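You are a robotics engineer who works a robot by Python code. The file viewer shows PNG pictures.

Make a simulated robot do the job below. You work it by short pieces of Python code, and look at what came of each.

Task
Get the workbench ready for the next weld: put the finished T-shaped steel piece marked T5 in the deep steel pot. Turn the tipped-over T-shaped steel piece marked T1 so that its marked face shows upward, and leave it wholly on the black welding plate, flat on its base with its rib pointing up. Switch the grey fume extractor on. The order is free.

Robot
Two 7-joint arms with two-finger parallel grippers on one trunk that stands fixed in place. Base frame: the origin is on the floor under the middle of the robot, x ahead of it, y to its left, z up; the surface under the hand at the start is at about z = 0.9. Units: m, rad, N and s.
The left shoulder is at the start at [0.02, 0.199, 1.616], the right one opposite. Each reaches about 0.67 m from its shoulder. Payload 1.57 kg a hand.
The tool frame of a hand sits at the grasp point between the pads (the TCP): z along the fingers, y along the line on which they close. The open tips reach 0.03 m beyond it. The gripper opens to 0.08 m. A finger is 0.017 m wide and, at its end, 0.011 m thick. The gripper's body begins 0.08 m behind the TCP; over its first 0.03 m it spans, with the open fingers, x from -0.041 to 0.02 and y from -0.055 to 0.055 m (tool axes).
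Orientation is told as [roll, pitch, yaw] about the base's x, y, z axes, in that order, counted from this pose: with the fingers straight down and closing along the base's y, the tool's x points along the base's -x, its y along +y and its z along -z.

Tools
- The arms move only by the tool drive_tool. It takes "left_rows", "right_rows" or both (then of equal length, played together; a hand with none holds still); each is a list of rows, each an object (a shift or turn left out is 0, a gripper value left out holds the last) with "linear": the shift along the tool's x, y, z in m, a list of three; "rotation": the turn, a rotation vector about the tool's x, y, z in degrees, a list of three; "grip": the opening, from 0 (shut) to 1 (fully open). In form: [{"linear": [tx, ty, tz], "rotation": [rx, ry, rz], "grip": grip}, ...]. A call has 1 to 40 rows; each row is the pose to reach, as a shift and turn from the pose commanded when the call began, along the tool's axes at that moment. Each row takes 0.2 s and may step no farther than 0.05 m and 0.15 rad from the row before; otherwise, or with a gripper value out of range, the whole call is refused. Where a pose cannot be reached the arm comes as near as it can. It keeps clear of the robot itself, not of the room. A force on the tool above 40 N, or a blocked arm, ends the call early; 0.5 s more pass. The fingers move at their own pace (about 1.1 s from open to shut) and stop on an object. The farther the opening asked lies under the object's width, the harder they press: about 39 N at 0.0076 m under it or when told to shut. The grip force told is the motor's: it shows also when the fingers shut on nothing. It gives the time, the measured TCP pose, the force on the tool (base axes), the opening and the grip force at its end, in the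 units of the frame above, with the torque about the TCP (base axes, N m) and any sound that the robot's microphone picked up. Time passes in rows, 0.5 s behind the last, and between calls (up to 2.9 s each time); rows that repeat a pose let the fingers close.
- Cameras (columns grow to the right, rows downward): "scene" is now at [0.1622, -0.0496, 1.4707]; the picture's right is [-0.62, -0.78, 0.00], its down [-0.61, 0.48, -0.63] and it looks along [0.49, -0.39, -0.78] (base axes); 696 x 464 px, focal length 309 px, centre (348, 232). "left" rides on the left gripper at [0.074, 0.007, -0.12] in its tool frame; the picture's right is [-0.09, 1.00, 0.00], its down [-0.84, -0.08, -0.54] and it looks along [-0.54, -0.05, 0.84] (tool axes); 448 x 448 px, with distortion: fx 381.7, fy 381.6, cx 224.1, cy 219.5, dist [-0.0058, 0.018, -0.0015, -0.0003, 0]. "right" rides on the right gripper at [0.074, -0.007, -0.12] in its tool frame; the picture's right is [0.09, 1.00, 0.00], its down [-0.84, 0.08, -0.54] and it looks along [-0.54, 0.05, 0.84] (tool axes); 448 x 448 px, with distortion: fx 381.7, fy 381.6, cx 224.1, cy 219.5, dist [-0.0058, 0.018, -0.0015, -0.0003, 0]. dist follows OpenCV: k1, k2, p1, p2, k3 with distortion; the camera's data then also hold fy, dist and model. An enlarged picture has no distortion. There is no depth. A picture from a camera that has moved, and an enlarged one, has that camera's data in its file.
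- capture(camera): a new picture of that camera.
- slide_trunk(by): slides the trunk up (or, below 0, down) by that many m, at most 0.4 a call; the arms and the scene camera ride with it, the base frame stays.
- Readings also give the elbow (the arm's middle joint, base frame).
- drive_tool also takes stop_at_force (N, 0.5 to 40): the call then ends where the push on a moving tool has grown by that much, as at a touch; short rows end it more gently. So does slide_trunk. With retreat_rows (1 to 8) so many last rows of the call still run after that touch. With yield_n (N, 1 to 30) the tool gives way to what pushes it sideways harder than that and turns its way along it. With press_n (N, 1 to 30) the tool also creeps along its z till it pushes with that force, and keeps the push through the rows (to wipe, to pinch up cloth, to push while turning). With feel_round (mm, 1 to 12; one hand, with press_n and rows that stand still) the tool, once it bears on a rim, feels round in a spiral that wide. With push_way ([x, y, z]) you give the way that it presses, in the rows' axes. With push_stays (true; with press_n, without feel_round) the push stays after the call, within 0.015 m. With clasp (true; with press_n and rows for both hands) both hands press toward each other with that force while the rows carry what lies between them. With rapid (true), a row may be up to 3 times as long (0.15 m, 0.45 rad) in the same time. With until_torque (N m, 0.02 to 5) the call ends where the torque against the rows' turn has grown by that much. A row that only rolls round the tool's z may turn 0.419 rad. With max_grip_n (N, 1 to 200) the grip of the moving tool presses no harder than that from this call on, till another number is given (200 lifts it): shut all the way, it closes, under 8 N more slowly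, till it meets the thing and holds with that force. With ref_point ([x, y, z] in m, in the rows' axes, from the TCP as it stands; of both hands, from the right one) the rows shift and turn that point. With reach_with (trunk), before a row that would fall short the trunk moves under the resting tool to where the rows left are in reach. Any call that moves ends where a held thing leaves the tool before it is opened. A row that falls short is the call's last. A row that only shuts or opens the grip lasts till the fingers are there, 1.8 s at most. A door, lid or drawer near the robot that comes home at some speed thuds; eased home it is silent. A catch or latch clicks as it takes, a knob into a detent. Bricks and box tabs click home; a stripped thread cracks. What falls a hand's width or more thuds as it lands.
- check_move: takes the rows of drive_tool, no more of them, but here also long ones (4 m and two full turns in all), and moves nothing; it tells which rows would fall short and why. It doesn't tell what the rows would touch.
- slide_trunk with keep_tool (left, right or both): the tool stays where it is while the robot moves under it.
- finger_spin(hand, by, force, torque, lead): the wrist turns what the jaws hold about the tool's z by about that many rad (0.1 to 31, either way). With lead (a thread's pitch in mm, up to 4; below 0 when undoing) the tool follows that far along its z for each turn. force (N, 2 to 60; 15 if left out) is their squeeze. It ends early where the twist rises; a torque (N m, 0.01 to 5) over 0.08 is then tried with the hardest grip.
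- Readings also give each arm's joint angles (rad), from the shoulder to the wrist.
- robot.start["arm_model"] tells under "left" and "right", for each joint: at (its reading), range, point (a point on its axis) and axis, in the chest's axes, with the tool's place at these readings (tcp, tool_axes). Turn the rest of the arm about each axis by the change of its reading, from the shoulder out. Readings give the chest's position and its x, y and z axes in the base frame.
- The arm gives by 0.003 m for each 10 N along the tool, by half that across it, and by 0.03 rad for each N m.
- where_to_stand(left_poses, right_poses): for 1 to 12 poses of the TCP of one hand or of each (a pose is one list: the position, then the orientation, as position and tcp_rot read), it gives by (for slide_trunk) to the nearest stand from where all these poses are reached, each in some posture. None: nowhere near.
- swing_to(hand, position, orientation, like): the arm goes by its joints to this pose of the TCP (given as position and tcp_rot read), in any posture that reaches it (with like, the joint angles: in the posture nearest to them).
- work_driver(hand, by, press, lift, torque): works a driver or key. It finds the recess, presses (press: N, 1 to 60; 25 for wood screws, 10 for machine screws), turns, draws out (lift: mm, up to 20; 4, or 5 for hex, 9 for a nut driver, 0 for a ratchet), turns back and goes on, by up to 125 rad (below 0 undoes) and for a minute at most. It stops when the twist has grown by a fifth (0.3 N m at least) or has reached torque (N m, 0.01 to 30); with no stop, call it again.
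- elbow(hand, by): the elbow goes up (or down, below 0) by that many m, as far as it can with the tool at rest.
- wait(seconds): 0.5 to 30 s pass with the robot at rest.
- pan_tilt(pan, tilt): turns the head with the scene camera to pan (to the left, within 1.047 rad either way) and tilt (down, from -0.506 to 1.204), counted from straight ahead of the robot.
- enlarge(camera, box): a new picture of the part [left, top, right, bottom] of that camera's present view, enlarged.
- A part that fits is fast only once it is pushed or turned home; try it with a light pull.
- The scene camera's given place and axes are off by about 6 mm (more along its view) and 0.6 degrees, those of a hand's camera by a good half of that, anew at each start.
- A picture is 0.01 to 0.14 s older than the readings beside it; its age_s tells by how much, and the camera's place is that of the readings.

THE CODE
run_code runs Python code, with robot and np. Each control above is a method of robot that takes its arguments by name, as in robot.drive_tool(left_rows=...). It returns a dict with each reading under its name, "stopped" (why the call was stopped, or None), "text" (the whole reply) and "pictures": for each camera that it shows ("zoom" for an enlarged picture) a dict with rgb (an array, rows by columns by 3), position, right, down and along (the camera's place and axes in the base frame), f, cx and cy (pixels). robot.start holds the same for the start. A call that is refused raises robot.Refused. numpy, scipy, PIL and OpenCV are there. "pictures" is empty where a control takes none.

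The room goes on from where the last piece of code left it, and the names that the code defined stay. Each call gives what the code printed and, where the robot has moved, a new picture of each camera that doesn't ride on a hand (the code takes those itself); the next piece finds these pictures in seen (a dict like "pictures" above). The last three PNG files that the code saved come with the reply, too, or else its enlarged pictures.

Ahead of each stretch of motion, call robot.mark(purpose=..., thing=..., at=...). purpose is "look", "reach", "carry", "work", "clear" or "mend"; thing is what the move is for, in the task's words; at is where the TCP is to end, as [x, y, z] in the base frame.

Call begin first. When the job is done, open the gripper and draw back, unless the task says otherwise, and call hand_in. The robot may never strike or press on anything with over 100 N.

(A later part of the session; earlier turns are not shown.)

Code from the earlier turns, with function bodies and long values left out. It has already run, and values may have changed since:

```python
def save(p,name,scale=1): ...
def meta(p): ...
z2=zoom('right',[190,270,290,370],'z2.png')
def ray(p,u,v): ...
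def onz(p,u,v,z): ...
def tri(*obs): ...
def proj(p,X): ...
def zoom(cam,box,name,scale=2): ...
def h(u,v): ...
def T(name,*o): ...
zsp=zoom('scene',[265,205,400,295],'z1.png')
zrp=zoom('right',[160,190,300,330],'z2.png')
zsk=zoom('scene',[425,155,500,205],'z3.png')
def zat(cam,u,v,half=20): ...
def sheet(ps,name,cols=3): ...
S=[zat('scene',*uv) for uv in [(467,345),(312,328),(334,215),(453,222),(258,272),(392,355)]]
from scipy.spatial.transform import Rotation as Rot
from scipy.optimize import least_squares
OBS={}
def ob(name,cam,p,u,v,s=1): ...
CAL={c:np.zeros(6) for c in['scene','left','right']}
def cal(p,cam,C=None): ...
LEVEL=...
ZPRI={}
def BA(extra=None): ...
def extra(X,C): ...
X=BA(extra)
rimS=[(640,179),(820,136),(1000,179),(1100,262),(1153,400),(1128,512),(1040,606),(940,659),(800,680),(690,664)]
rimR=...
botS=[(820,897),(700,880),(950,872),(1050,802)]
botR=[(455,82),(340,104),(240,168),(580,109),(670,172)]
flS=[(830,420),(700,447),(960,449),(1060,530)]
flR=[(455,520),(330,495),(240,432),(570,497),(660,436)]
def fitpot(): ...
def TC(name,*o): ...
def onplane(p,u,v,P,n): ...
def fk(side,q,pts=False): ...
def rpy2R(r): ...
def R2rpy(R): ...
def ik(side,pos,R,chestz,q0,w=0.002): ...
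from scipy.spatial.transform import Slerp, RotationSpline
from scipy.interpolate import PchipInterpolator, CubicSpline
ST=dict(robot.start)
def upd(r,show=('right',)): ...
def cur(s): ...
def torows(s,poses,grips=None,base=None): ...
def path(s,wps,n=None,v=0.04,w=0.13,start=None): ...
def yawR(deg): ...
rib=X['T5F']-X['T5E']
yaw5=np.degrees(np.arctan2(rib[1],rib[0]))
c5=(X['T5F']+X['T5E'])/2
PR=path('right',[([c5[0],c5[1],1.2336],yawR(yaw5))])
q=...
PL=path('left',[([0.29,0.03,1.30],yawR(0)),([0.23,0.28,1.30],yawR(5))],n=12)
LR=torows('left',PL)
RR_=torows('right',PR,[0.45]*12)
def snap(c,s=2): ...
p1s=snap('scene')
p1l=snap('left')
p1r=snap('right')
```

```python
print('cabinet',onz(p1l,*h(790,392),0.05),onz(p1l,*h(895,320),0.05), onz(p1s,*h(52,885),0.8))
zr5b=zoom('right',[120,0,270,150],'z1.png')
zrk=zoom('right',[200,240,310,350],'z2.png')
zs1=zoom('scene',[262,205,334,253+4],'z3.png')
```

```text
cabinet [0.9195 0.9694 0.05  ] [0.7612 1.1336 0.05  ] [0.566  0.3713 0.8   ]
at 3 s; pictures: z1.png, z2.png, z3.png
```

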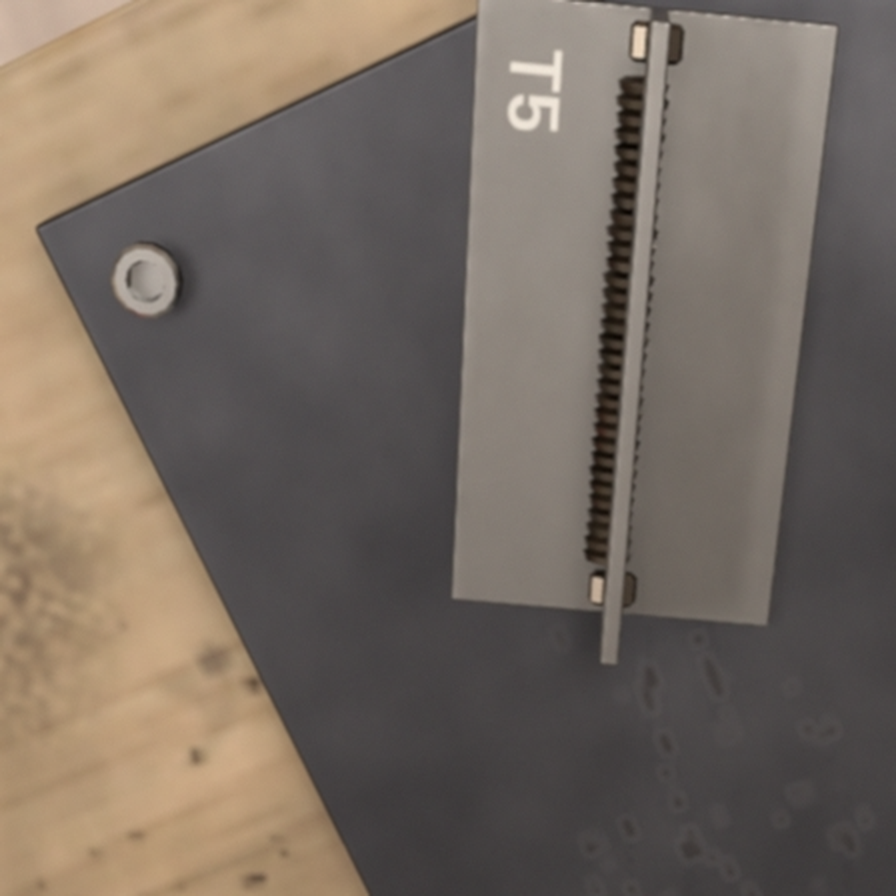

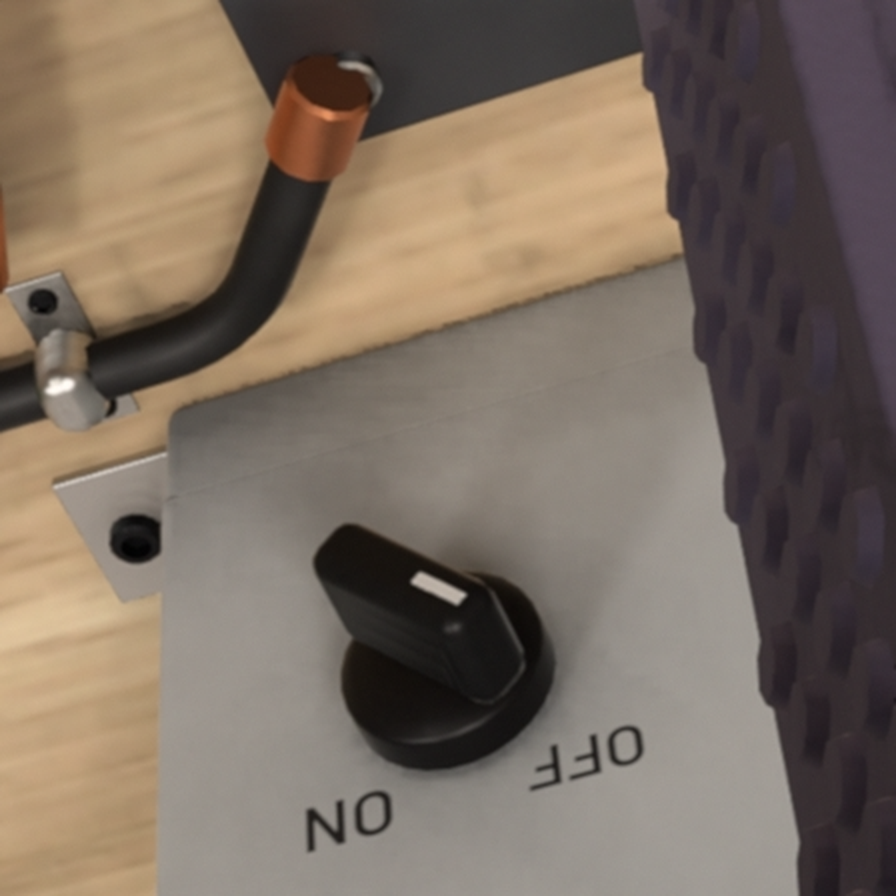

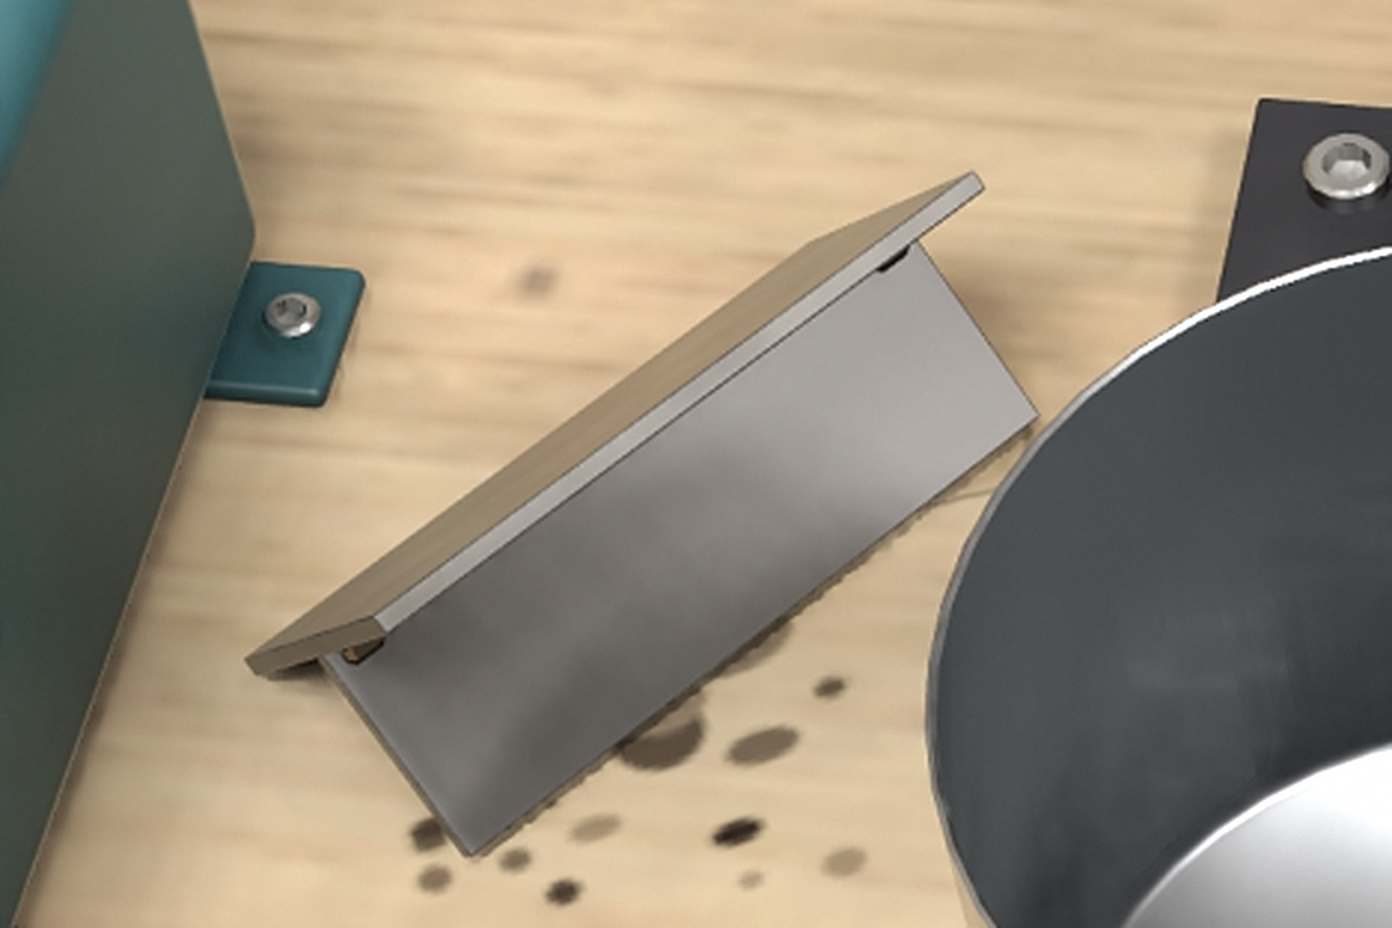

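```python
for n,uv in dict(T5B=(837,26),T5C=(767,625),T5D=(453,597),T5E=(659,22),T5F=(609,663),boltNR=(146,280)).items(): ob(n,'right',zr5b,*uv,2)
ob('cornNR','right',zr5b,38,228,2);ob('cornNR','scene',S[0],457,351)
ob('nozzle','right',zrk,329,84,2)
ob('mark0','right',zrk,463,599,2);ob('mark0','scene',zsk,651,572,2)
ob('mark1','right',zrk,414,577,2);ob('mark1','scene',zsk,695,624,2)
ob('O_on','right',zrk,373,813,2);ob('O_on','scene',zsk,870,356,2)
ob('O_off','right',zrk,626,746,2);ob('O_off','scene',zsk,513,332,2)
ob('footbolt','right',zrk,135,542,2);ob('footbolt','scene',zsk,1029,833,2)
ob('tab2','scene',zs1,291,313,2);ob('spot2','scene',zs1,537,281,2)
ob('T1top2','scene',zs1,979,179,2);ob('T1top2','right',z2,86,247.5)
ob('T1top','scene',zs1,381,623,2)
LEVEL[3].append('cornNR');LEVEL+= [['T1top','T1top2'],['O_on','O_off']]
X=BA(extra)
for n in X: print(n,X[n])
pot=fitpot()
rib=X['T5F']-X['T5E'];yaw5=np.degrees(np.arctan2(rib[1],rib[0]));c5=(X['T5F']+X['T5E'])/2;print(yaw5,c5)
assert np.linalg.norm(c5[:2]-cur('right')[0][:2])<0.01
r=upd(robot.slide_trunk(by=-0.22))
p2r=snap('right')
zr5c=zoom('right',[120,0,340,220],'z1.png')
```

```text
cost 12.64060013210141 {'scene': array([ 0.0004,  0.0016, -0.013 , -0.0013, -0.0067, -0.0019]), 'left': array([-0.0005, -0.001 , -0.0029,  0.0043, -0.0028, -0.0028]), 'right': array([-0.0008, -0.0013,  0.0038,  0.0025, -0.0067,  0.0029])}
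T5A [ 0.2099 -0.2654  0.9154]
T5B [ 0.2664 -0.2469  0.9155]
T5C [ 0.2974 -0.3415  0.9155]
T5D [ 0.2408 -0.3601  0.9155]
T5E [ 0.2382 -0.2562  0.9479]
T5F [ 0.2692 -0.3508  0.9478]
boltNR [ 0.1717 -0.3292  0.9166]
boltNL [ 0.3719 -0.127   0.9166]
cornNL [ 0.372  -0.1066  0.9127]
cornNLb [ 0.3721 -0.1065  0.9009]
boltFL [ 0.5772 -0.3307  0.9166]
cornFL [ 0.5975 -0.3305  0.9127]
tab1 [ 0.5527 -0.1075  0.9075]
spot [ 0.2462 -0.2155  0.9008]
tab2 [ 0.6515 -0.2056  0.9075]
spot2 [ 0.6412 -0.2373  0.9009]
nozzle [ 0.3715 -0.5283  0.9242]
T1tip [ 0.5624 -0.1793  0.9028]
T1top [ 0.5678 -0.1784  0.9459]
T1bot [ 0.6062 -0.1725  0.9018]
cornNR [ 0.1512 -0.3293  0.9127]
mark0 [ 0.4064 -0.5602  1.0024]
mark1 [ 0.4032 -0.5702  0.9901]
O_on [ 0.4098 -0.6026  1.0112]
O_off [ 0.4403 -0.5719  1.0112]
footbolt [ 0.3828 -0.6447  0.9233]
T1top2 [ 0.5826 -0.2765  0.946 ]
[ 0.4411 -0.257   1.0031  0.0631  0.0586  0.9139  0.0583] 0.0010599428612573791
-71.8507796714717 [ 0.2537 -0.3035  0.9479]
t 6.1 stopped None chest [0.0009, 0.0003, 1.3969]
right {'position': [0.2564, -0.3008, 1.0142], 'tcp_rot': [0.001, -0.001, -1.254], 'contact_force': [-0.2, -0.9, 0.2], 'moment': [0.0, 0.01, -0.03], 'gripper_width': 0.0354, 'grip_force': 0.0, 'joint angles': [-0.04, 0.654, -0.07, 1.909, 0.66, -1.756, 1.517], 'elbow': [0.038, -0.343, 1.2034]}
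at 6 s; pictures: scene, right.png, z1.png
```

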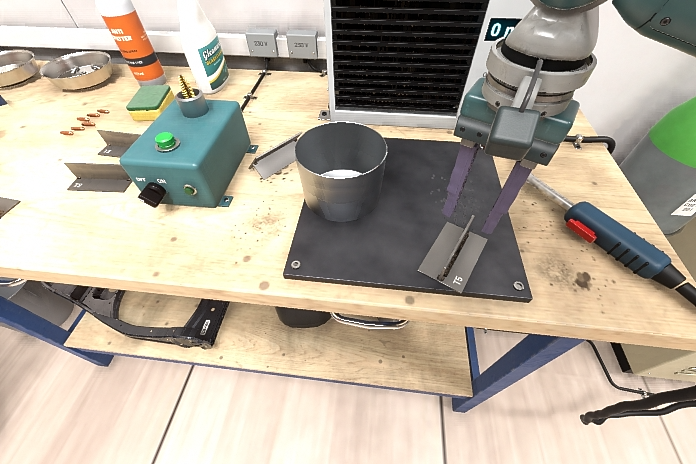

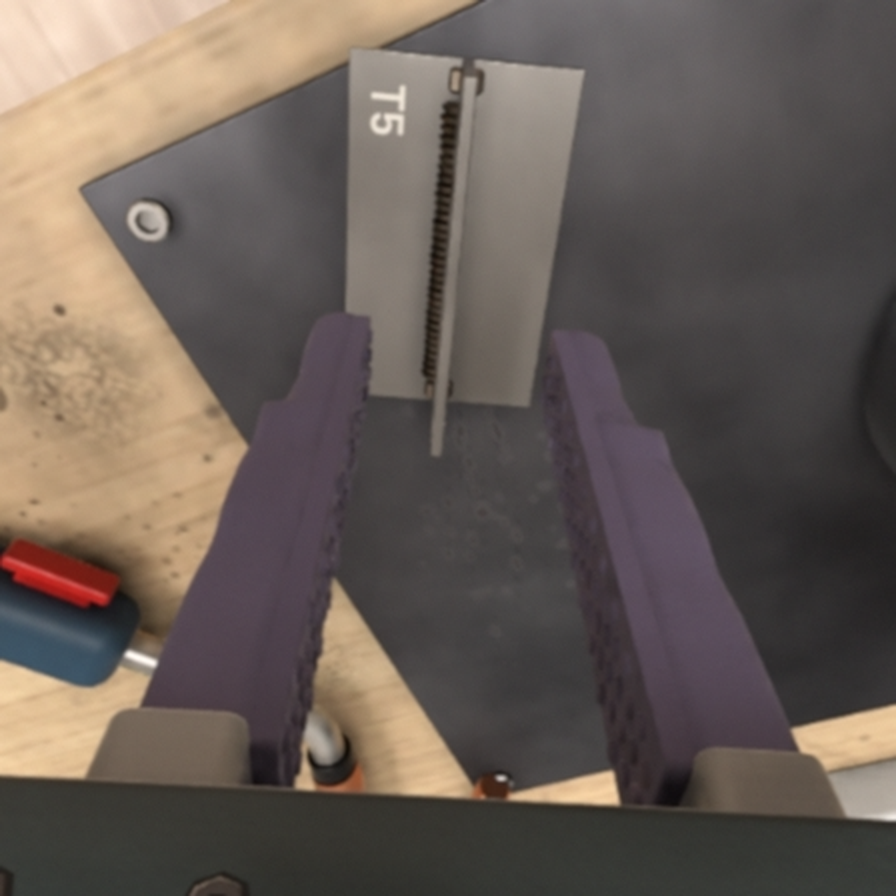

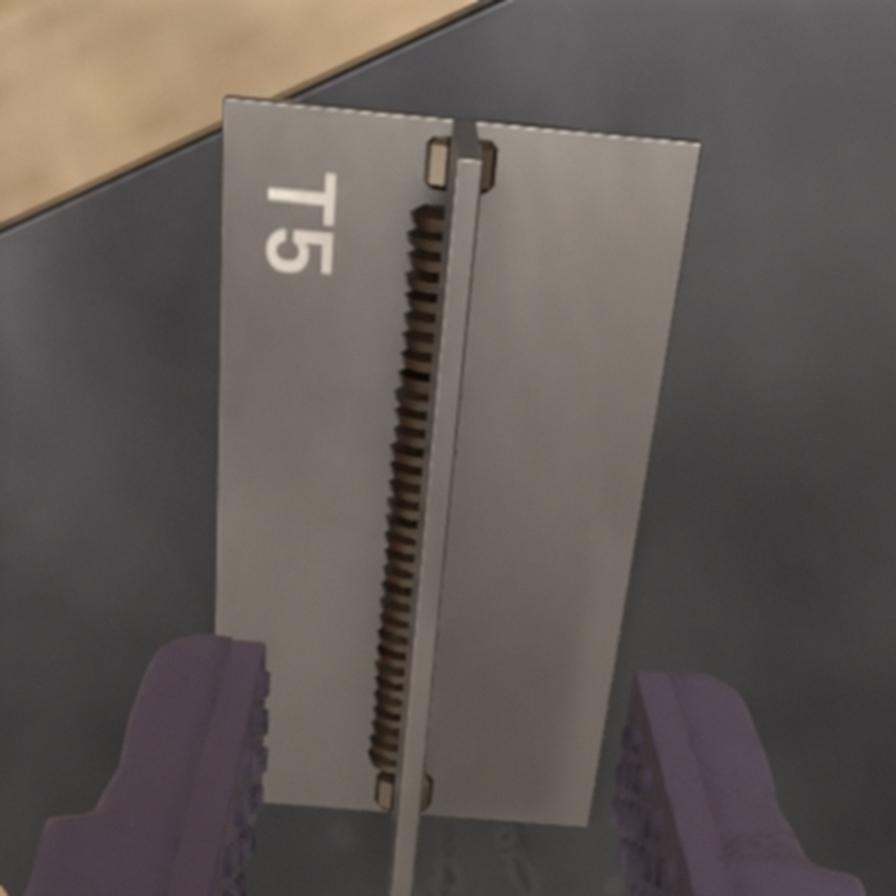

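```python
def vkey(c,p): return (c,)+tuple(np.round(p['position'],4))
VOFF={}
def calv(p,c,C=None,V=None):
    q=cal(p,c,C);v=(VOFF if V is None else V).get(vkey(c,p))
    if v is not None:
        Rv=Rot.from_rotvec(v[3:]).as_matrix()
        q['position']=q['position']+v[:3]
        for k in('right','down','along'): q[k]=Rv@q[k]
    return q
def BA(extra=None):
    names=[n for n in OBS if len(OBS[n])>1]
    keys=sorted({vkey(c,p) for n in names for c,p,u,v in OBS[n]})
    rep={vkey(c,p):(c,p) for n in names for c,p,u,v in OBS[n]}
    obs=[]
    for i,n in enumerate(names):
        for c,p,u,v in OBS[n]:
            o,d=ray(p,u,v);obs.append((i,keys.index(vkey(c,p)),d@p['right']/(d@p['along']),d@p['down']/(d@p['along'])))
    obs=np.array(obs);ii=obs[:,0].astype(int);kk=obs[:,1].astype(int)
    X0=np.array([tri(*[(cal(p,c),u,v) for c,p,u,v in OBS[n]])[0] for n in names])
    nv=6*len(keys)
    def f(x):
        C={c:x[6*i:6*i+6] for i,c in enumerate(['scene','left','right'])}
        V=dict(zip(keys,x[18:18+nv].reshape(-1,6)));XX=x[18+nv:].reshape(-1,3);X=dict(zip(names,XX))
        Q=[calv(rep[k][1],rep[k][0],C,V) for k in keys]
        Pp=np.array([q['position'] for q in Q]);M=np.array([[q['right'],q['down'],q['along']] for q in Q])
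        cc=np.einsum('nij,nj->ni',M[kk],XX[ii]-Pp[kk])
        r=list(((cc[:,:2]/cc[:,2:]-obs[:,2:])/np.hypot(0.0006,0.0002/cc[:,2:])).ravel())
        r+=list(C['scene'][:3]/[0.0035,0.0035,0.008])+list(C['scene'][3:]/0.007)
        for c in['left','right']: r+=list(C[c][:3]/[0.002,0.002,0.004])+list(C[c][3:]/0.004)
        for k in keys: r+=list(V[k][:3]/0.0008)+list(V[k][3:]/0.0012)
        for g in LEVEL:
            z=np.array([X[n][2] for n in g if n in X]); r+=list((z-z.mean())/0.0004)
        for n,(z,s) in ZPRI.items(): r.append((X[n][2]-z)/s)
        if extra: r+=list(extra(X,C))
        return np.array(r)
    s=least_squares(f,np.r_[np.concatenate([CAL[c] for c in['scene','left','right']]),np.zeros(nv),X0.ravel()],x_scale=0.001)
    for i,c in enumerate(['scene','left','right']): CAL[c]=s.x[6*i:6*i+6]
    VOFF.update(dict(zip(keys,s.x[18:18+nv].reshape(-1,6))))
    print('cost',s.cost,CAL)
    return dict(zip(names,s.x[18+nv:].reshape(-1,3)))
for n,uv in dict(T5A=(225,98),T5B=(700,144),T5C=(588,826),T5E=(468,160)).items(): ob(n,'right',zr5c,*uv,2)
for n,uv in dict(T5F=(436,456),boltNR=(148,220),cornNR=(80,187)).items(): ob(n,'right',p2r,*uv,2)
X=BA(extra)
for k in VOFF: print(k,VOFF[k])
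for n in X: print(n,X[n])
rib=X['T5F']-X['T5E'];yaw5=np.degrees(np.arctan2(rib[1],rib[0]));c5=(X['T5F']+X['T5E'])/2;print(yaw5,c5)
p,R=cur('right');q=cal(zr5c,'right')
for uv in[(265,643),(637,673)]: print('tip',R.T@(onplane(q,*h(*uv),p+0.03*R[:,2],R[:,2])-p))
for uv in[(265,643),(637,673)]: print('tip raw',R.T@(onplane(zr5c,*h(*uv),p+0.03*R[:,2],R[:,2])-p))
print(R.T@(zr5c['position']-p))
zs2=zoom('scene',[235,105,415,225],'z1.png')
zs3=zoom('scene',[270,130,546,314],'z2.png')
```

```text
cost 14.242690530736628 {'scene': array([ 0.0012,  0.0013, -0.0129, -0.0006, -0.0089, -0.0005]), 'left': array([-0.0006, -0.0005, -0.003 ,  0.0029, -0.0018, -0.0027]), 'right': array([-0.0004, -0.0013,  0.0044,  0.0012, -0.0063,  0.0025])}
('left', np.float64(0.1648), np.float64(-0.0342), np.float64(1.4429)) [-0.0001 -0.0001  0.0001 -0.0002  0.0003  0.0001]
('right', np.float64(0.1287), np.float64(-0.2914), np.float64(1.354)) [ 0.0002 -0.0003  0.0002 -0.0001 -0.0003 -0.0009]
('right', np.float64(0.2258), np.float64(-0.2339), np.float64(1.1351)) [-0.0001 -0.0001 -0.0002 -0.0002  0.0005  0.0006]
('right', np.float64(0.2259), np.float64(-0.2347), np.float64(1.3549)) [ 0.0002  0.0004 -0.0002  0.0005 -0.0001 -0.0002]
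('scene', np.float64(0.1622), np.float64(-0.0496), np.float64(1.4707)) [-0.0002 -0.0001  0.0001 -0.     -0.0002  0.0001]
('scene', np.float64(0.1622), np.float64(-0.0496), np.float64(1.4709)) [ 0.      0.0001 -0.0001  0.0002  0.0001  0.0001]
T5A [ 0.2109 -0.2653  0.9157]
T5B [ 0.2674 -0.2468  0.9158]
T5C [ 0.2984 -0.3413  0.9158]
T5D [ 0.2418 -0.3598  0.9158]
T5E [ 0.2392 -0.2561  0.9483]
T5F [ 0.2702 -0.3505  0.9483]
boltNR [ 0.1727 -0.3289  0.9165]
boltNL [ 0.3732 -0.1269  0.9165]
cornNL [ 0.3733 -0.1065  0.9123]
cornNLb [ 0.3733 -0.1063  0.9009]
boltFL [ 0.5788 -0.3308  0.9166]
cornFL [ 0.5994 -0.3307  0.9124]
tab1 [ 0.5544 -0.1073  0.9074]
spot [ 0.2473 -0.2154  0.9009]
tab2 [ 0.6535 -0.2054  0.9073]
spot2 [ 0.643  -0.2372  0.9009]
nozzle [ 0.3727 -0.5283  0.9239]
T1tip [ 0.564  -0.1791  0.9029]
T1top [ 0.5695 -0.1783  0.9458]
T1bot [ 0.608  -0.1724  0.9019]
cornNR [ 0.1523 -0.329   0.9123]
mark0 [ 0.406  -0.5575  1.0048]
mark1 [ 0.4031 -0.5678  0.9922]
O_on [ 0.4092 -0.5991  1.014 ]
O_off [ 0.4394 -0.5687  1.014 ]
footbolt [ 0.384  -0.6447  0.9229]
T1top2 [ 0.5842 -0.2764  0.9459]
-71.81639702260898 [ 0.2547 -0.3033  0.9483]
tip [ 0.0061 -0.0196  0.03  ]
tip [0.0061 0.0186 0.03  ]
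tip raw [ 0.0053 -0.0187  0.03  ]
tip raw [0.0055 0.0207 0.03  ]
[ 0.073  -0.0081 -0.121 ]
at 6 s; pictures: z1.png, z2.png
```

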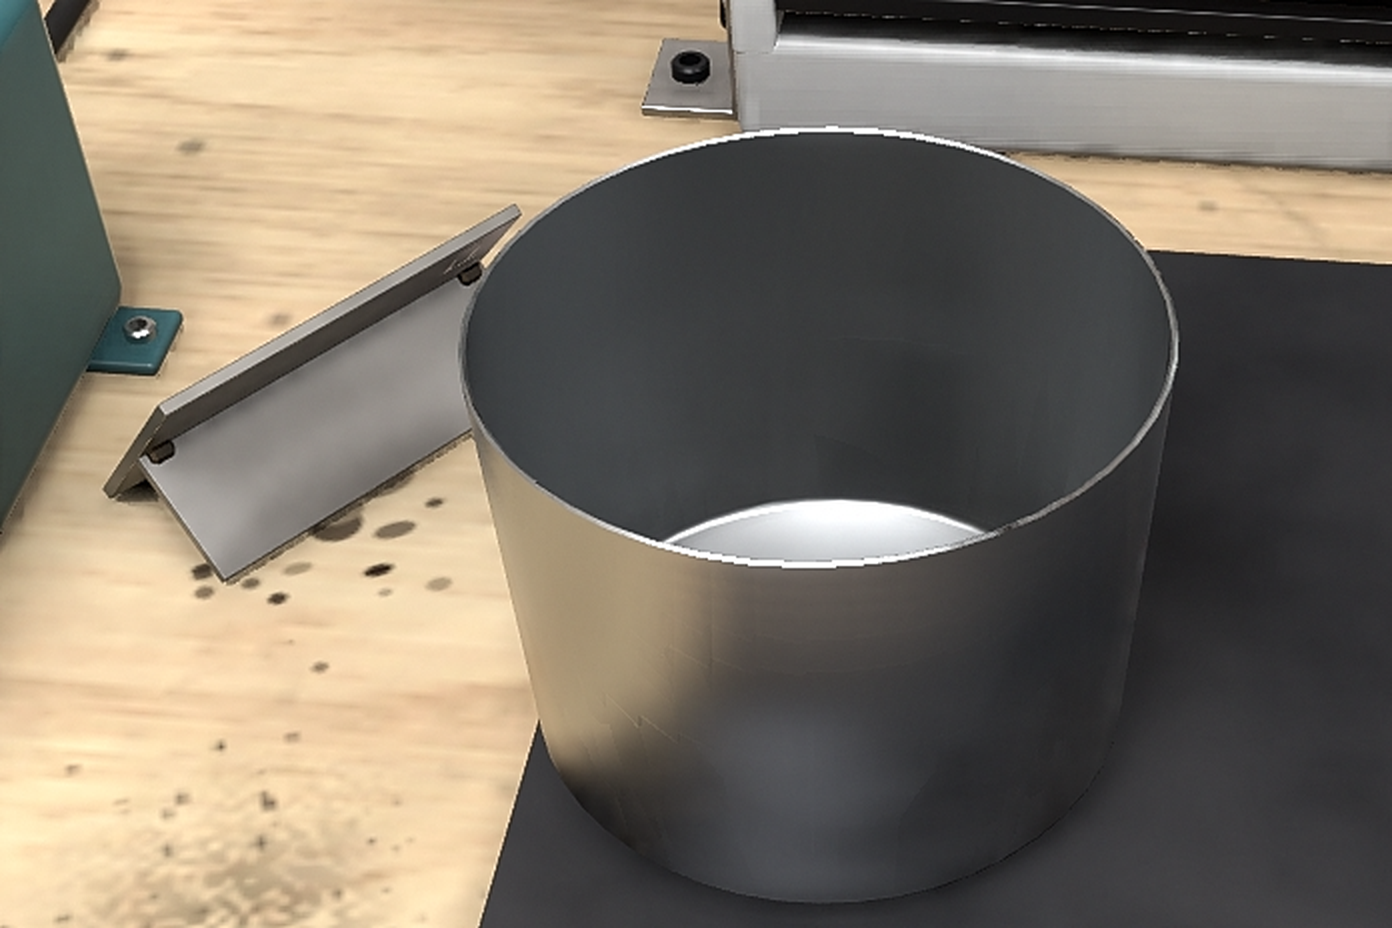

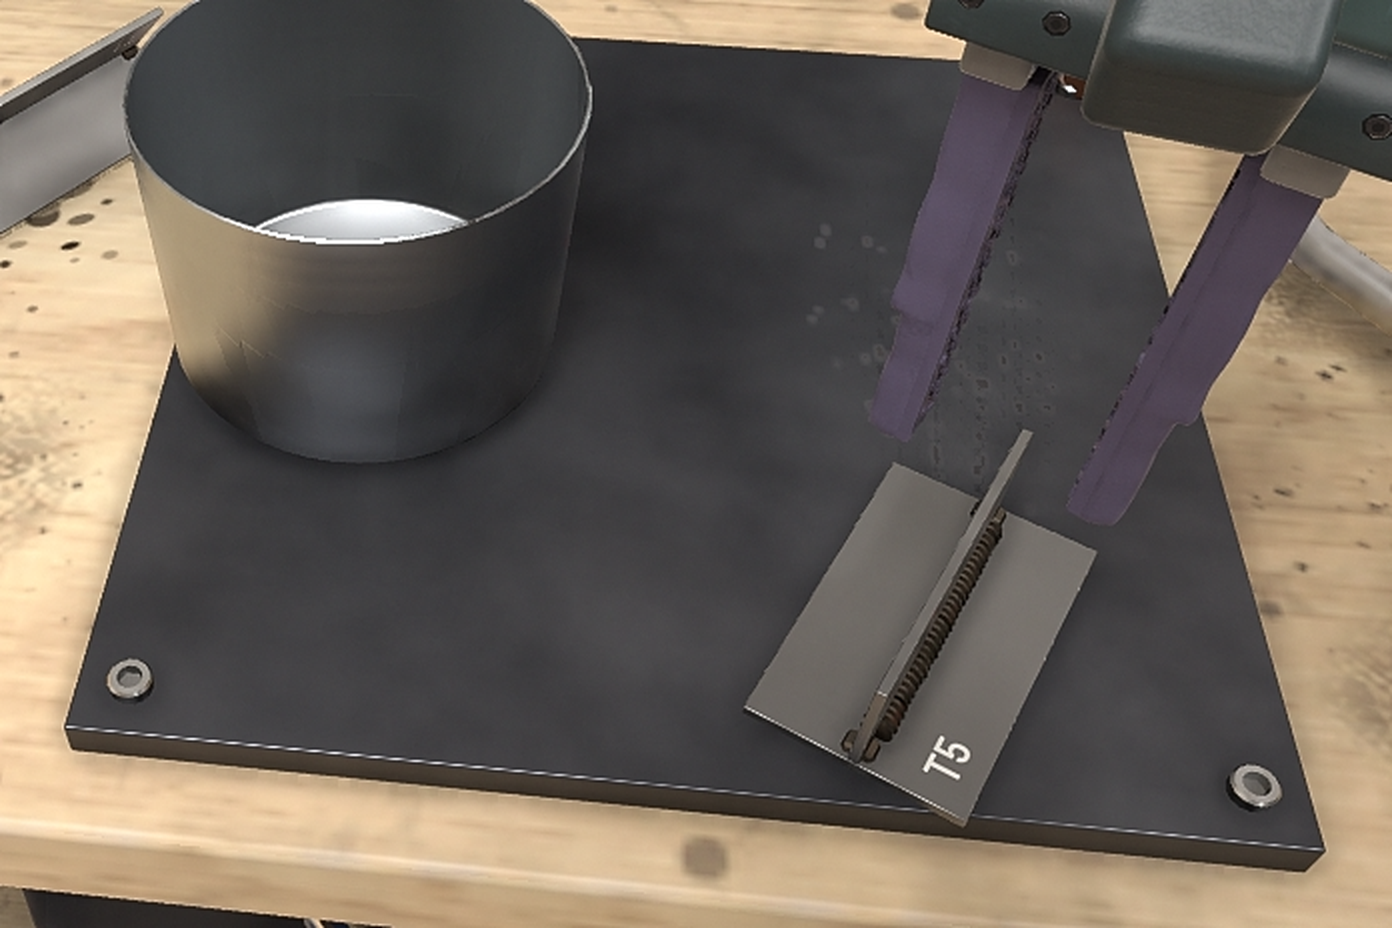

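```python
for n,uv in dict(T5A=(966,821),T5B=(745,707),T5C=(895,463),T5D=(1096,551),T5E=(882,693),T5F=(1027,432),boltNR=(1255,784),boltNL=(129,677),cornNL=(66,727),cornNLb=(72,749),cornNR=(1324,849),spot=(705,857)).items(): ob(n,'scene',zs3,*uv,2)
for n,uv in dict(T1top=(164,409),T1top2=(517,209),T1tip=(223,579),T1bot=(107,493),tab2=(139,325),spot2=(281,319)).items(): ob(n,'scene',zs2,*uv,2)
X=BA(extra)
for n in X: print(n,X[n])
POT=[(zsp,'scene',rimS,'rim'),(zrp,'right',rimR,'rim'),(zsp,'scene',botS,'bot'),(zrp,'right',botR,'bot'),(zsp,'scene',flS,'fl'),(zrp,'right',flR,'fl'),
 (zs2,'scene',[(830,129),(700,143),(560,199),(490,268),(464,350),(490,440),(600,521),(700,554),(820,565),(980,538),(1100,476),(1175,350),(1150,260),(1060,183),(950,143)],'rim'),
 (zs2,'scene',[(830,903),(700,884),(960,880),(600,822),(1060,818)],'bot'),
 (zs2,'scene',[(830,500),(720,517),(940,515)],'fl')]
def fitpot():
    rays=[(ray(calv(p,c),*h(u,v)),k) for p,c,pts,k in POT for u,v in pts]
    def f(x):
        zr=dict(rim=(x[2],x[3]),bot=(X['cornFL'][2],x[4]),fl=(x[5],x[6]))
        return [np.linalg.norm((o+d*(zr[k][0]-o[2])/d[2])[:2]-x[:2])-zr[k][1] for (o,d),k in rays]
    s=least_squares(f,[0.445,-0.25,1.0,0.066,0.066,0.915,0.064]);print(s.x,np.abs(s.fun).max());return s.x
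pot=fitpot()
rib=X['T5F']-X['T5E'];yaw5=np.degrees(np.arctan2(rib[1],rib[0]));c5=(X['T5F']+X['T5E'])/2;print(yaw5,c5)
# camera-to-tool samples, to average out the readings' noise
CT=[]
def camM(p):
    M=np.stack([p['right'],p['down'],p['along']],1);U,_,Vt=np.linalg.svd(M);return U@Vt
def addct(pic,p,R): CT.append((R.T@(pic['position']-p),R.T@camM(pic)))
addct(p0_right,np.array(robot.start['right_position']),rpy2R(robot.start['right_tcp_rot']))
addct(p1r,np.array([0.2558,-0.3024,1.2358]),rpy2R([0,-0.001,-1.256]));addct(p2r,*cur('right'))
print([c[0] for c in CT])
def tcp(pic=None):
    pic=pic or robot.capture(camera='right')['pictures']['right']
    t=np.mean([c[0] for c in CT]+[[0.074,-0.007,-0.12]]*3,0);Rc=Rot.from_matrix([c[1] for c in CT]).mean().as_matrix()
    R=camM(pic)@Rc.T;return pic['position']-R@t,R
b=tcp();print(b[0],R2rpy(b[1]))
g5=np.array([c5[0],c5[1],0.9565])
P=path('right',[(g5,yawR(yaw5))],start=b,v=0.025)
P+=[P[-1]];G=[0.4]+[0.3]*(len(P)-2)+[0]
robot.mark(purpose='reach',thing='T-shaped steel piece marked T5',at=g5.tolist())
r=upd(robot.drive_tool(right_rows=torows('right',P,G,b)))
p3r=snap('right');addct(p3r,*cur('right'));b=tcp(p3r);print(b[0],R2rpy(b[1]))
```

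```text
cost 20.148943878797454 {'scene': array([ 0.0017,  0.0013, -0.0136, -0.0003, -0.0099, -0.0001]), 'left': array([-0.0002, -0.0004, -0.0034,  0.0024, -0.0018, -0.0023]), 'right': array([-0.0002, -0.0017,  0.0042,  0.0002, -0.0064,  0.0023])}
T5A [ 0.211  -0.2652  0.9155]
T5B [ 0.2676 -0.2467  0.9156]
T5C [ 0.2986 -0.3412  0.9157]
T5D [ 0.2421 -0.3597  0.9157]
T5E [ 0.2394 -0.256   0.9478]
T5F [ 0.2704 -0.3505  0.9477]
boltNR [ 0.1729 -0.3287  0.9166]
boltNL [ 0.3735 -0.1264  0.9166]
cornNL [ 0.3734 -0.1061  0.9127]
cornNLb [ 0.3736 -0.106   0.901 ]
boltFL [ 0.5794 -0.3307  0.9167]
cornFL [ 0.5997 -0.3305  0.9128]
tab1 [ 0.5547 -0.107   0.9077]
spot [ 0.2475 -0.2151  0.9009]
tab2 [ 0.6539 -0.2053  0.9078]
spot2 [ 0.6435 -0.2372  0.9011]
nozzle [ 0.373  -0.5284  0.9237]
T1tip [ 0.5647 -0.1789  0.9025]
T1top [ 0.5696 -0.1781  0.9464]
T1bot [ 0.6086 -0.1722  0.9019]
cornNR [ 0.1526 -0.3288  0.9129]
mark0 [ 0.406  -0.557   1.0054]
mark1 [ 0.4032 -0.5675  0.9925]
O_on [ 0.4091 -0.5985  1.0146]
O_off [ 0.4393 -0.568   1.0146]
footbolt [ 0.3849 -0.6463  0.9213]
T1top2 [ 0.5845 -0.2762  0.9464]
[ 0.4426 -0.2569  1.0031  0.0634  0.0584  0.9159  0.0573] 0.0010727618337236094
-71.8090173319767 [ 0.2549 -0.3033  0.9477]
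[array([ 0.0737, -0.0067, -0.1205]), array([ 0.0735, -0.0075, -0.1192]), array([ 0.073 , -0.0081, -0.121 ])]
[ 0.2558 -0.3018  1.0151] [ 0.0015 -0.0016 -1.2546]
t 8.2 stopped None chest [0.0009, 0.0003, 1.3968]
right {'position': [0.2546, -0.3034, 0.9555], 'tcp_rot': [-0.001, -0.002, -1.253], 'contact_force': [-0.3, 0.5, 0.4], 'moment': [-0.01, -0.02, -0.03], 'gripper_width': 0.0024, 'grip_force': 39.0, 'joint angles': [-0.047, 0.586, -0.143, 1.684, 0.572, -1.543, 1.435], 'elbow': [0.0344, -0.329, 1.1933]}
{"right joints allow a turn about the tool's z of": [2.443, -4.887]}
[ 0.2548 -0.3034  0.9549] [-0.0009  0.0003 -1.2534]
at 8 s; pictures: scene, right.png
```

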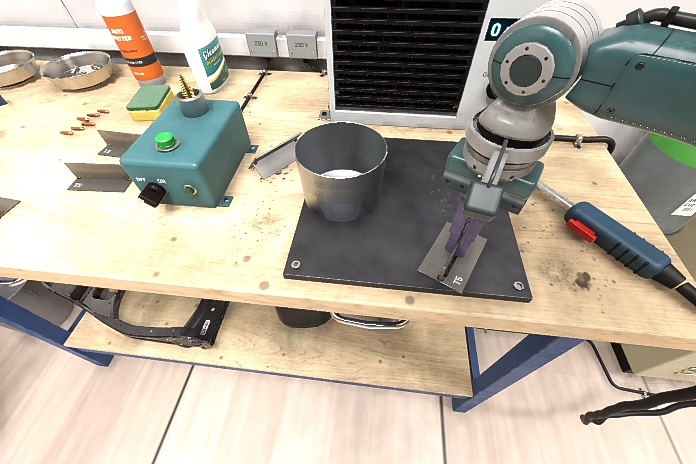

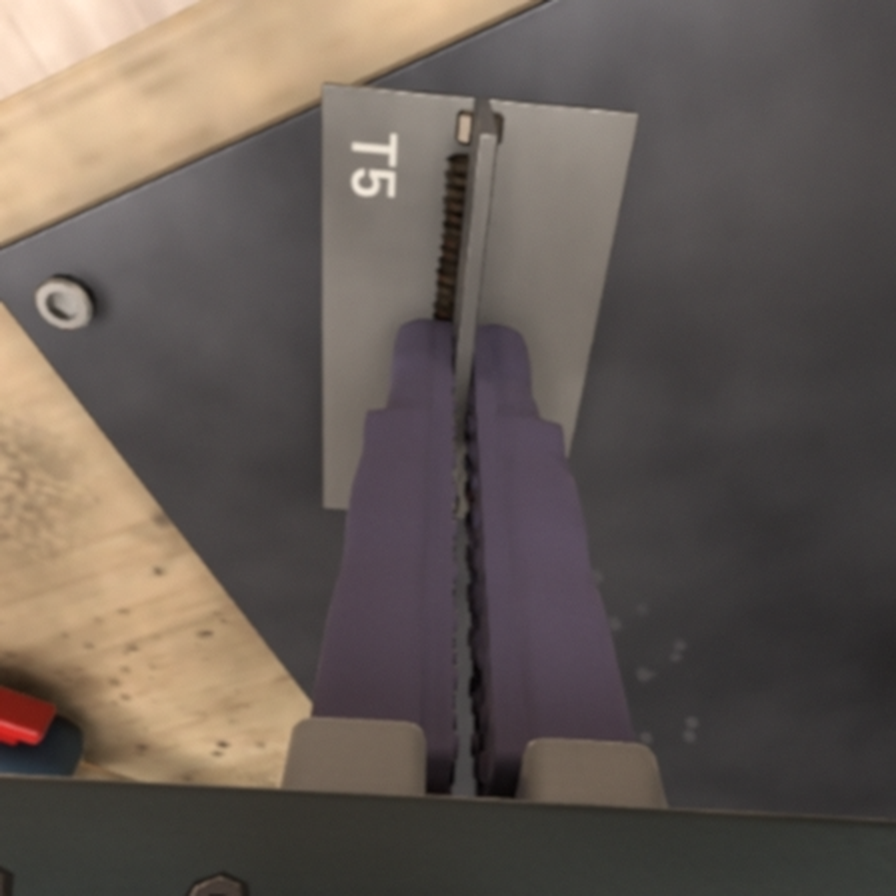

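```python
b5=b
def box(x,y,z,st=0.005):
    g=np.meshgrid(*[np.linspace(a,b_,max(2,int(abs(b_-a)/st)+1)) for a,b_ in(x,y,z)]);return np.stack([k.ravel() for k in g],1)
def gmodel(g):
    F=[]
    for s in(1,-1):
        F+=[box((-.0085,.0085),(s*g/2,s*(g/2+.011)),(0,.03),.003),box((-.013,.013),(s*g/2,s*(g/2+.017)),(-.065,0)),box((-.03,.016),(s*g/2,s*(g/2+.022)),(-.08,-.065))]
    B=[box((-.041,.02),(-.055,.055),(-.11,-.08),.008),box((-.05,.025),(-.058,.058),(-.135,-.11),.008)]
    a=np.linspace(0,2*np.pi,24);Wr=np.array([[.047*np.cos(t),.047*np.sin(t),z] for t in a for z in np.arange(-.25,-.134,.01)])
    return dict(fing=np.vstack(F),body=np.vstack(B),wrist=Wr,cam=box((.05,.108),(-.032,.018),(-.16,-.105),.008))
def dpot(P):
    r=np.linalg.norm(P[:,:2]-pot[:2],axis=1);R=0.0585+(np.clip(P[:,2],.912,1.003)-.912)*0.06
    return np.hypot(np.maximum(r-R,0),np.maximum(P[:,2]-1.004,0))
eu=np.array([1,1,0])/2**.5;ev=np.array([1,-1,0])/2**.5
def dbox(P,u,v,z):
    Q=np.stack([P@eu,P@ev,P[:,2]],1);lo=np.array([u[0],v[0],z[0]]);hi=np.array([u[1],v[1],z[1]])
    return np.linalg.norm(np.maximum(np.maximum(lo-Q,Q-hi),0),axis=1)
def dteal(P): return dbox(P,(.326,.445),(.447,.625),(.9,.992))
def dext(P): return dbox(P,(-.175,.19),(.708,.9),(.9,1.22))
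def clear(p,R,g):
    out={}
    for k,P in gmodel(g).items():
        Wp=P@R.T+p;out[k]=np.round([dpot(Wp).min(),dteal(Wp).min(),dext(Wp).min(),Wp[:,2].min()-.9125],3).tolist()
    return out
e1c=(X['T1top']+X['T1top2'])/2;Lm=X['T1top2']-X['T1top'];Lm[2]=0;Lm/=np.linalg.norm(Lm)
w1=X['T1bot']-X['T1top'];w1-=Lm*(w1@Lm);w1/=np.linalg.norm(w1);n1=np.cross(w1,Lm);print(e1c,Lm,w1,n1,np.degrees(np.arcsin(-w1[2])))
def g1pose(beta,s,depth=0.019,along=-0.004):
    bb=np.radians(beta);z=np.cos(bb)*w1+np.sin(bb)*Lm;x=s*(np.cos(bb)*Lm-np.sin(bb)*w1)
    tip=e1c+depth*w1+along*Lm
    return tip-0.03*z,np.stack([x,np.cross(z,x),z],1)
for s in(1,-1):
  for beta in(0,10,15,20,25):
    p,R=g1pose(beta,s)
    q,e=ik('right',p,R,1.27,np.array([0.8,0.3,-0.4,0.9,0.4,-0.8,-s*1.5]))
    print(s,beta,clear(p,R,0.018),q.round(2),round(e,4),np.linalg.norm(p-.21*R[:,2]-[.02,-.199,1.27]).round(3))
```

```text
[ 0.577  -0.2272  0.9464] [ 0.1496 -0.9887  0.    ] [ 0.656   0.0993 -0.7482] [-0.7398 -0.112  -0.6634] 48.43864320404397
1 0 {'fing': [0.0, 0.049, 0.139, 0.006], 'body': [0.0, 0.09, 0.142, 0.065], 'wrist': [0.024, 0.144, 0.159, 0.116], 'cam': [0.017, 0.161, 0.087, 0.109]} [ 0.84  0.27 -0.41  0.81  0.53 -0.85 -1.65] 0.0 0.443
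1 10 {'fing': [0.0, 0.048, 0.142, 0.005], 'body': [0.0, 0.074, 0.16, 0.059], 'wrist': [0.022, 0.121, 0.185, 0.113], 'cam': [0.022, 0.153, 0.114, 0.114]} [ 0.82  0.21 -0.47  0.88  0.2  -0.9  -1.35] 0.0 0.438
1 15 {'fing': [0.0, 0.048, 0.142, 0.005], 'body': [0.0, 0.065, 0.169, 0.055], 'wrist': [0.019, 0.108, 0.197, 0.11], 'cam': [0.023, 0.148, 0.127, 0.115]} [ 0.83  0.17 -0.5   0.86  0.05 -0.93 -1.23] 0.0 0.44
1 20 {'fing': [0.002, 0.048, 0.143, 0.004], 'body': [0.0, 0.056, 0.178, 0.05], 'wrist': [0.019, 0.095, 0.209, 0.106], 'cam': [0.024, 0.142, 0.141, 0.115]} [ 0.85  0.12 -0.55  0.8  -0.07 -0.95 -1.11] 0.0 0.444
1 25 {'fing': [0.009, 0.047, 0.143, 0.004], 'body': [0.0, 0.046, 0.187, 0.045], 'wrist': [0.021, 0.082, 0.221, 0.101], 'cam': [0.024, 0.135, 0.154, 0.115]} [ 0.9   0.07 -0.62  0.7  -0.18 -0.96 -0.97] 0.0001 0.45
-1 0 {'fing': [0.0, 0.049, 0.136, 0.006], 'body': [0.0, 0.099, 0.123, 0.065], 'wrist': [0.024, 0.144, 0.159, 0.116], 'cam': [0.012, 0.083, 0.224, 0.099]} [ 0.84  0.26 -0.37  0.81  0.51 -0.86  1.47] 0.0 0.443
-1 10 {'fing': [0.0, 0.048, 0.142, 0.005], 'body': [0.0, 0.086, 0.142, 0.062], 'wrist': [0.022, 0.121, 0.185, 0.113], 'cam': [0.032, 0.056, 0.241, 0.084]} [ 0.81  0.2  -0.42  0.88  0.18 -0.91  1.76] 0.0 0.438
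-1 15 {'fing': [0.0, 0.048, 0.142, 0.005], 'body': [0.0, 0.079, 0.152, 0.059], 'wrist': [0.019, 0.108, 0.197, 0.11], 'cam': [0.044, 0.044, 0.25, 0.075]} [ 0.82  0.15 -0.46  0.86  0.03 -0.93  1.89] 0.0 0.44
-1 20 {'fing': [0.0, 0.048, 0.143, 0.004], 'body': [0.0, 0.071, 0.161, 0.055], 'wrist': [0.018, 0.095, 0.209, 0.106], 'cam': [0.056, 0.032, 0.257, 0.066]} [ 0.84  0.11 -0.51  0.81 -0.1  -0.95  2.01] 0.0 0.444
-1 25 {'fing': [0.0, 0.047, 0.143, 0.004], 'body': [0.0, 0.062, 0.171, 0.051], 'wrist': [0.021, 0.082, 0.221, 0.1], 'cam': [0.067, 0.023, 0.264, 0.056]} [ 0.89  0.06 -0.59  0.7  -0.2  -0.96  2.15] 0.0001 0.45
at 8 s; pictures: none, as the robot has not moved
```

```python
piv=e1c+0.0597*w1
def g1pose(beta,s,delta=0,along=-0.004,depth=0.019):
    Rd=Rot.from_rotvec(-Lm*np.radians(delta)).as_matrix();w=Rd@w1
    bb=np.radians(beta);z=np.cos(bb)*w+np.sin(bb)*Lm;x=s*(np.cos(bb)*Lm-np.sin(bb)*w)
    tip=piv+(depth-0.0597)*w+along*Lm
    return tip-0.03*z,np.stack([x,np.cross(z,x),z],1)
print(g1pose(0,1,10)[1][:,2])
res=[]
for s in(1,-1):
 for delta in(0,5,10,15):
  for beta in(0,10,20,25,30,35,40):
   for al in(-0.005,-0.015,-0.025):
    p,R=g1pose(beta,s,delta,al);g=0.018+delta*0.0014
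    c=clear(p,R,g);m=min(min(v[:3]) for v in c.values())
    wv=p-.21*R[:,2]-[.02,-.199,0];hd=np.linalg.norm(wv[:2])
    if hd<0.455 and m>0.007: print(s,delta,beta,al,'min',m,{k:v[:2] for k,v in c.items()},'maxchest',round(wv[2]+np.sqrt(.455**2-hd**2),3))
```

```text
[ 0.5175  0.0783 -0.8521]
1 0 25 -0.025 min 0.009 {'fing': [0.024, 0.035], 'body': [0.009, 0.037], 'wrist': [0.032, 0.077], 'cam': [0.024, 0.125]} maxchest 1.281
1 0 30 -0.015 min 0.011 {'fing': [0.024, 0.035], 'body': [0.011, 0.031], 'wrist': [0.033, 0.067], 'cam': [0.022, 0.122]} maxchest 1.258
1 0 30 -0.025 min 0.02 {'fing': [0.032, 0.029], 'body': [0.02, 0.027], 'wrist': [0.04, 0.067], 'cam': [0.024, 0.117]} maxchest 1.256
1 0 35 -0.005 min 0.012 {'fing': [0.026, 0.033], 'body': [0.012, 0.026], 'wrist': [0.033, 0.056], 'cam': [0.021, 0.119]} maxchest 1.228
1 0 35 -0.015 min 0.02 {'fing': [0.033, 0.027], 'body': [0.02, 0.021], 'wrist': [0.041, 0.056], 'cam': [0.023, 0.114]} maxchest 1.226
1 0 35 -0.025 min 0.017 {'fing': [0.04, 0.021], 'body': [0.029, 0.017], 'wrist': [0.049, 0.057], 'cam': [0.027, 0.109]} maxchest 1.223
1 0 40 -0.005 min 0.016 {'fing': [0.033, 0.026], 'body': [0.021, 0.016], 'wrist': [0.042, 0.044], 'cam': [0.023, 0.11]} maxchest 1.186
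1 0 40 -0.015 min 0.011 {'fing': [0.04, 0.02], 'body': [0.029, 0.011], 'wrist': [0.051, 0.046], 'cam': [0.026, 0.105]} maxchest 1.182
1 5 25 -0.025 min 0.013 {'fing': [0.027, 0.028], 'body': [0.013, 0.034], 'wrist': [0.045, 0.074], 'cam': [0.035, 0.12]} maxchest 1.25
1 5 30 -0.015 min 0.014 {'fing': [0.028, 0.029], 'body': [0.014, 0.029], 'wrist': [0.044, 0.064], 'cam': [0.035, 0.118]} maxchest 1.222
1 5 30 -0.025 min 0.022 {'fing': [0.035, 0.025], 'body': [0.022, 0.025], 'wrist': [0.051, 0.064], 'cam': [0.037, 0.113]} maxchest 1.219
1 5 35 -0.005 min 0.015 {'fing': [0.029, 0.026], 'body': [0.015, 0.023], 'wrist': [0.044, 0.053], 'cam': [0.033, 0.114]} maxchest 1.183
1 5 35 -0.015 min 0.019 {'fing': [0.035, 0.021], 'body': [0.023, 0.019], 'wrist': [0.052, 0.053], 'cam': [0.036, 0.11]} maxchest 1.179
1 5 35 -0.025 min 0.015 {'fing': [0.042, 0.016], 'body': [0.031, 0.015], 'wrist': [0.059, 0.055], 'cam': [0.04, 0.106]} maxchest 1.173
1 5 40 -0.005 min 0.013 {'fing': [0.036, 0.018], 'body': [0.024, 0.013], 'wrist': [0.052, 0.041], 'cam': [0.036, 0.106]} maxchest 1.089
1 10 20 -0.025 min 0.01 {'fing': [0.024, 0.023], 'body': [0.01, 0.042], 'wrist': [0.053, 0.084], 'cam': [0.047, 0.122]} maxchest 1.214
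1 10 25 -0.015 min 0.01 {'fing': [0.024, 0.027], 'body': [0.01, 0.036], 'wrist': [0.052, 0.074], 'cam': [0.046, 0.12]} maxchest 1.182
1 10 25 -0.025 min 0.018 {'fing': [0.031, 0.021], 'body': [0.018, 0.032], 'wrist': [0.058, 0.073], 'cam': [0.048, 0.116]} maxchest 1.18
-1 0 35 -0.025 min 0.009 {'fing': [0.028, 0.031], 'body': [0.009, 0.035], 'wrist': [0.049, 0.057], 'cam': [0.107, 0.019]} maxchest 1.223
-1 0 40 -0.015 min 0.009 {'fing': [0.028, 0.032], 'body': [0.01, 0.03], 'wrist': [0.051, 0.046], 'cam': [0.107, 0.009]} maxchest 1.182
-1 0 40 -0.025 min 0.015 {'fing': [0.035, 0.026], 'body': [0.019, 0.026], 'wrist': [0.059, 0.05], 'cam': [0.116, 0.015]} maxchest 1.176
-1 5 35 -0.025 min 0.012 {'fing': [0.031, 0.024], 'body': [0.012, 0.033], 'wrist': [0.059, 0.055], 'cam': [0.109, 0.017]} maxchest 1.173
at 8 s; pictures: none, as the robot has not moved
```

```python
b=tcp()
off5=b5[1].T@(np.r_[c5[:2],0.9127]-b5[0]);print(off5)
Rp=yawR(-10);over=np.r_[pot[:2],1.021]-Rp@off5
P=path('right',[(b[0]+[0.003,0,0.05],yawR(-66)),(b[0]+[0.045,0.01,0.118],yawR(-48)),(over+[-0.05,-0.012,0.012],yawR(-22)),(over,Rp)],start=b,v=0.035)
rows=torows('right',P,None,b)
for p,R in P: print(p,round(np.linalg.norm(p[:2]-pot[:2]),3))
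t=robot.check_move(right_rows=rows)['text'];print(t)
if 'every row' in t:
    robot.mark(purpose='carry',thing='T-shaped steel piece marked T5',at=[float(pot[0]),float(pot[1]),0.959])
    r=upd(robot.drive_tool(right_rows=rows))
    p4r=snap('right');addct(p4r,*cur('right'));b=tcp(p4r);print(b[0],R2rpy(b[1]))
    zr4=zoom('right',[60,0,420,360],'z1.png')
    zs4=zoom('scene',[250,85,430,205],'z2.png')
```

```text
[0.0001 0.0002 0.0422]
[ 0.2549 -0.3034  0.9649] 0.193
[ 0.2563 -0.3034  0.989 ] 0.192
[ 0.261  -0.3029  1.0196] 0.187
[ 0.2736 -0.3     1.048 ] 0.174
[ 0.2923 -0.2953  1.0701] 0.155
[ 0.3119 -0.2903  1.0736] 0.135
[ 0.3345 -0.2844  1.0745] 0.112
[ 0.3593 -0.2777  1.075 ] 0.086
[ 0.3852 -0.2709  1.0752] 0.059
[ 0.4117 -0.2644  1.0726] 0.032
[ 0.4335 -0.2592  1.0662] 0.009
[ 0.4427 -0.2571  1.0632] 0.0
every row is in reach
t 11.0 stopped None chest [0.0001, 0.0003, 1.3956]
right {'position': [0.4431, -0.2574, 1.0633], 'tcp_rot': [-0.005, -0.002, -0.171], 'contact_force': [-0.5, 0.0, -1.7], 'moment': [-0.01, 0.0, -0.02], 'gripper_width': 0.0024, 'grip_force': 39.1, 'joint angles': [1.005, 0.396, -0.726, 0.799, 0.791, -1.583, 0.342], 'elbow': [0.2218, -0.2763, 1.2889]}
{"right joints allow a turn about the tool's z of": [2.793, -3.316]}
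[ 0.4416 -0.2574  1.0628] [-0.0048 -0.0011 -0.171 ]
at 11 s; pictures: scene, right.png, z1.png, z2.png
```

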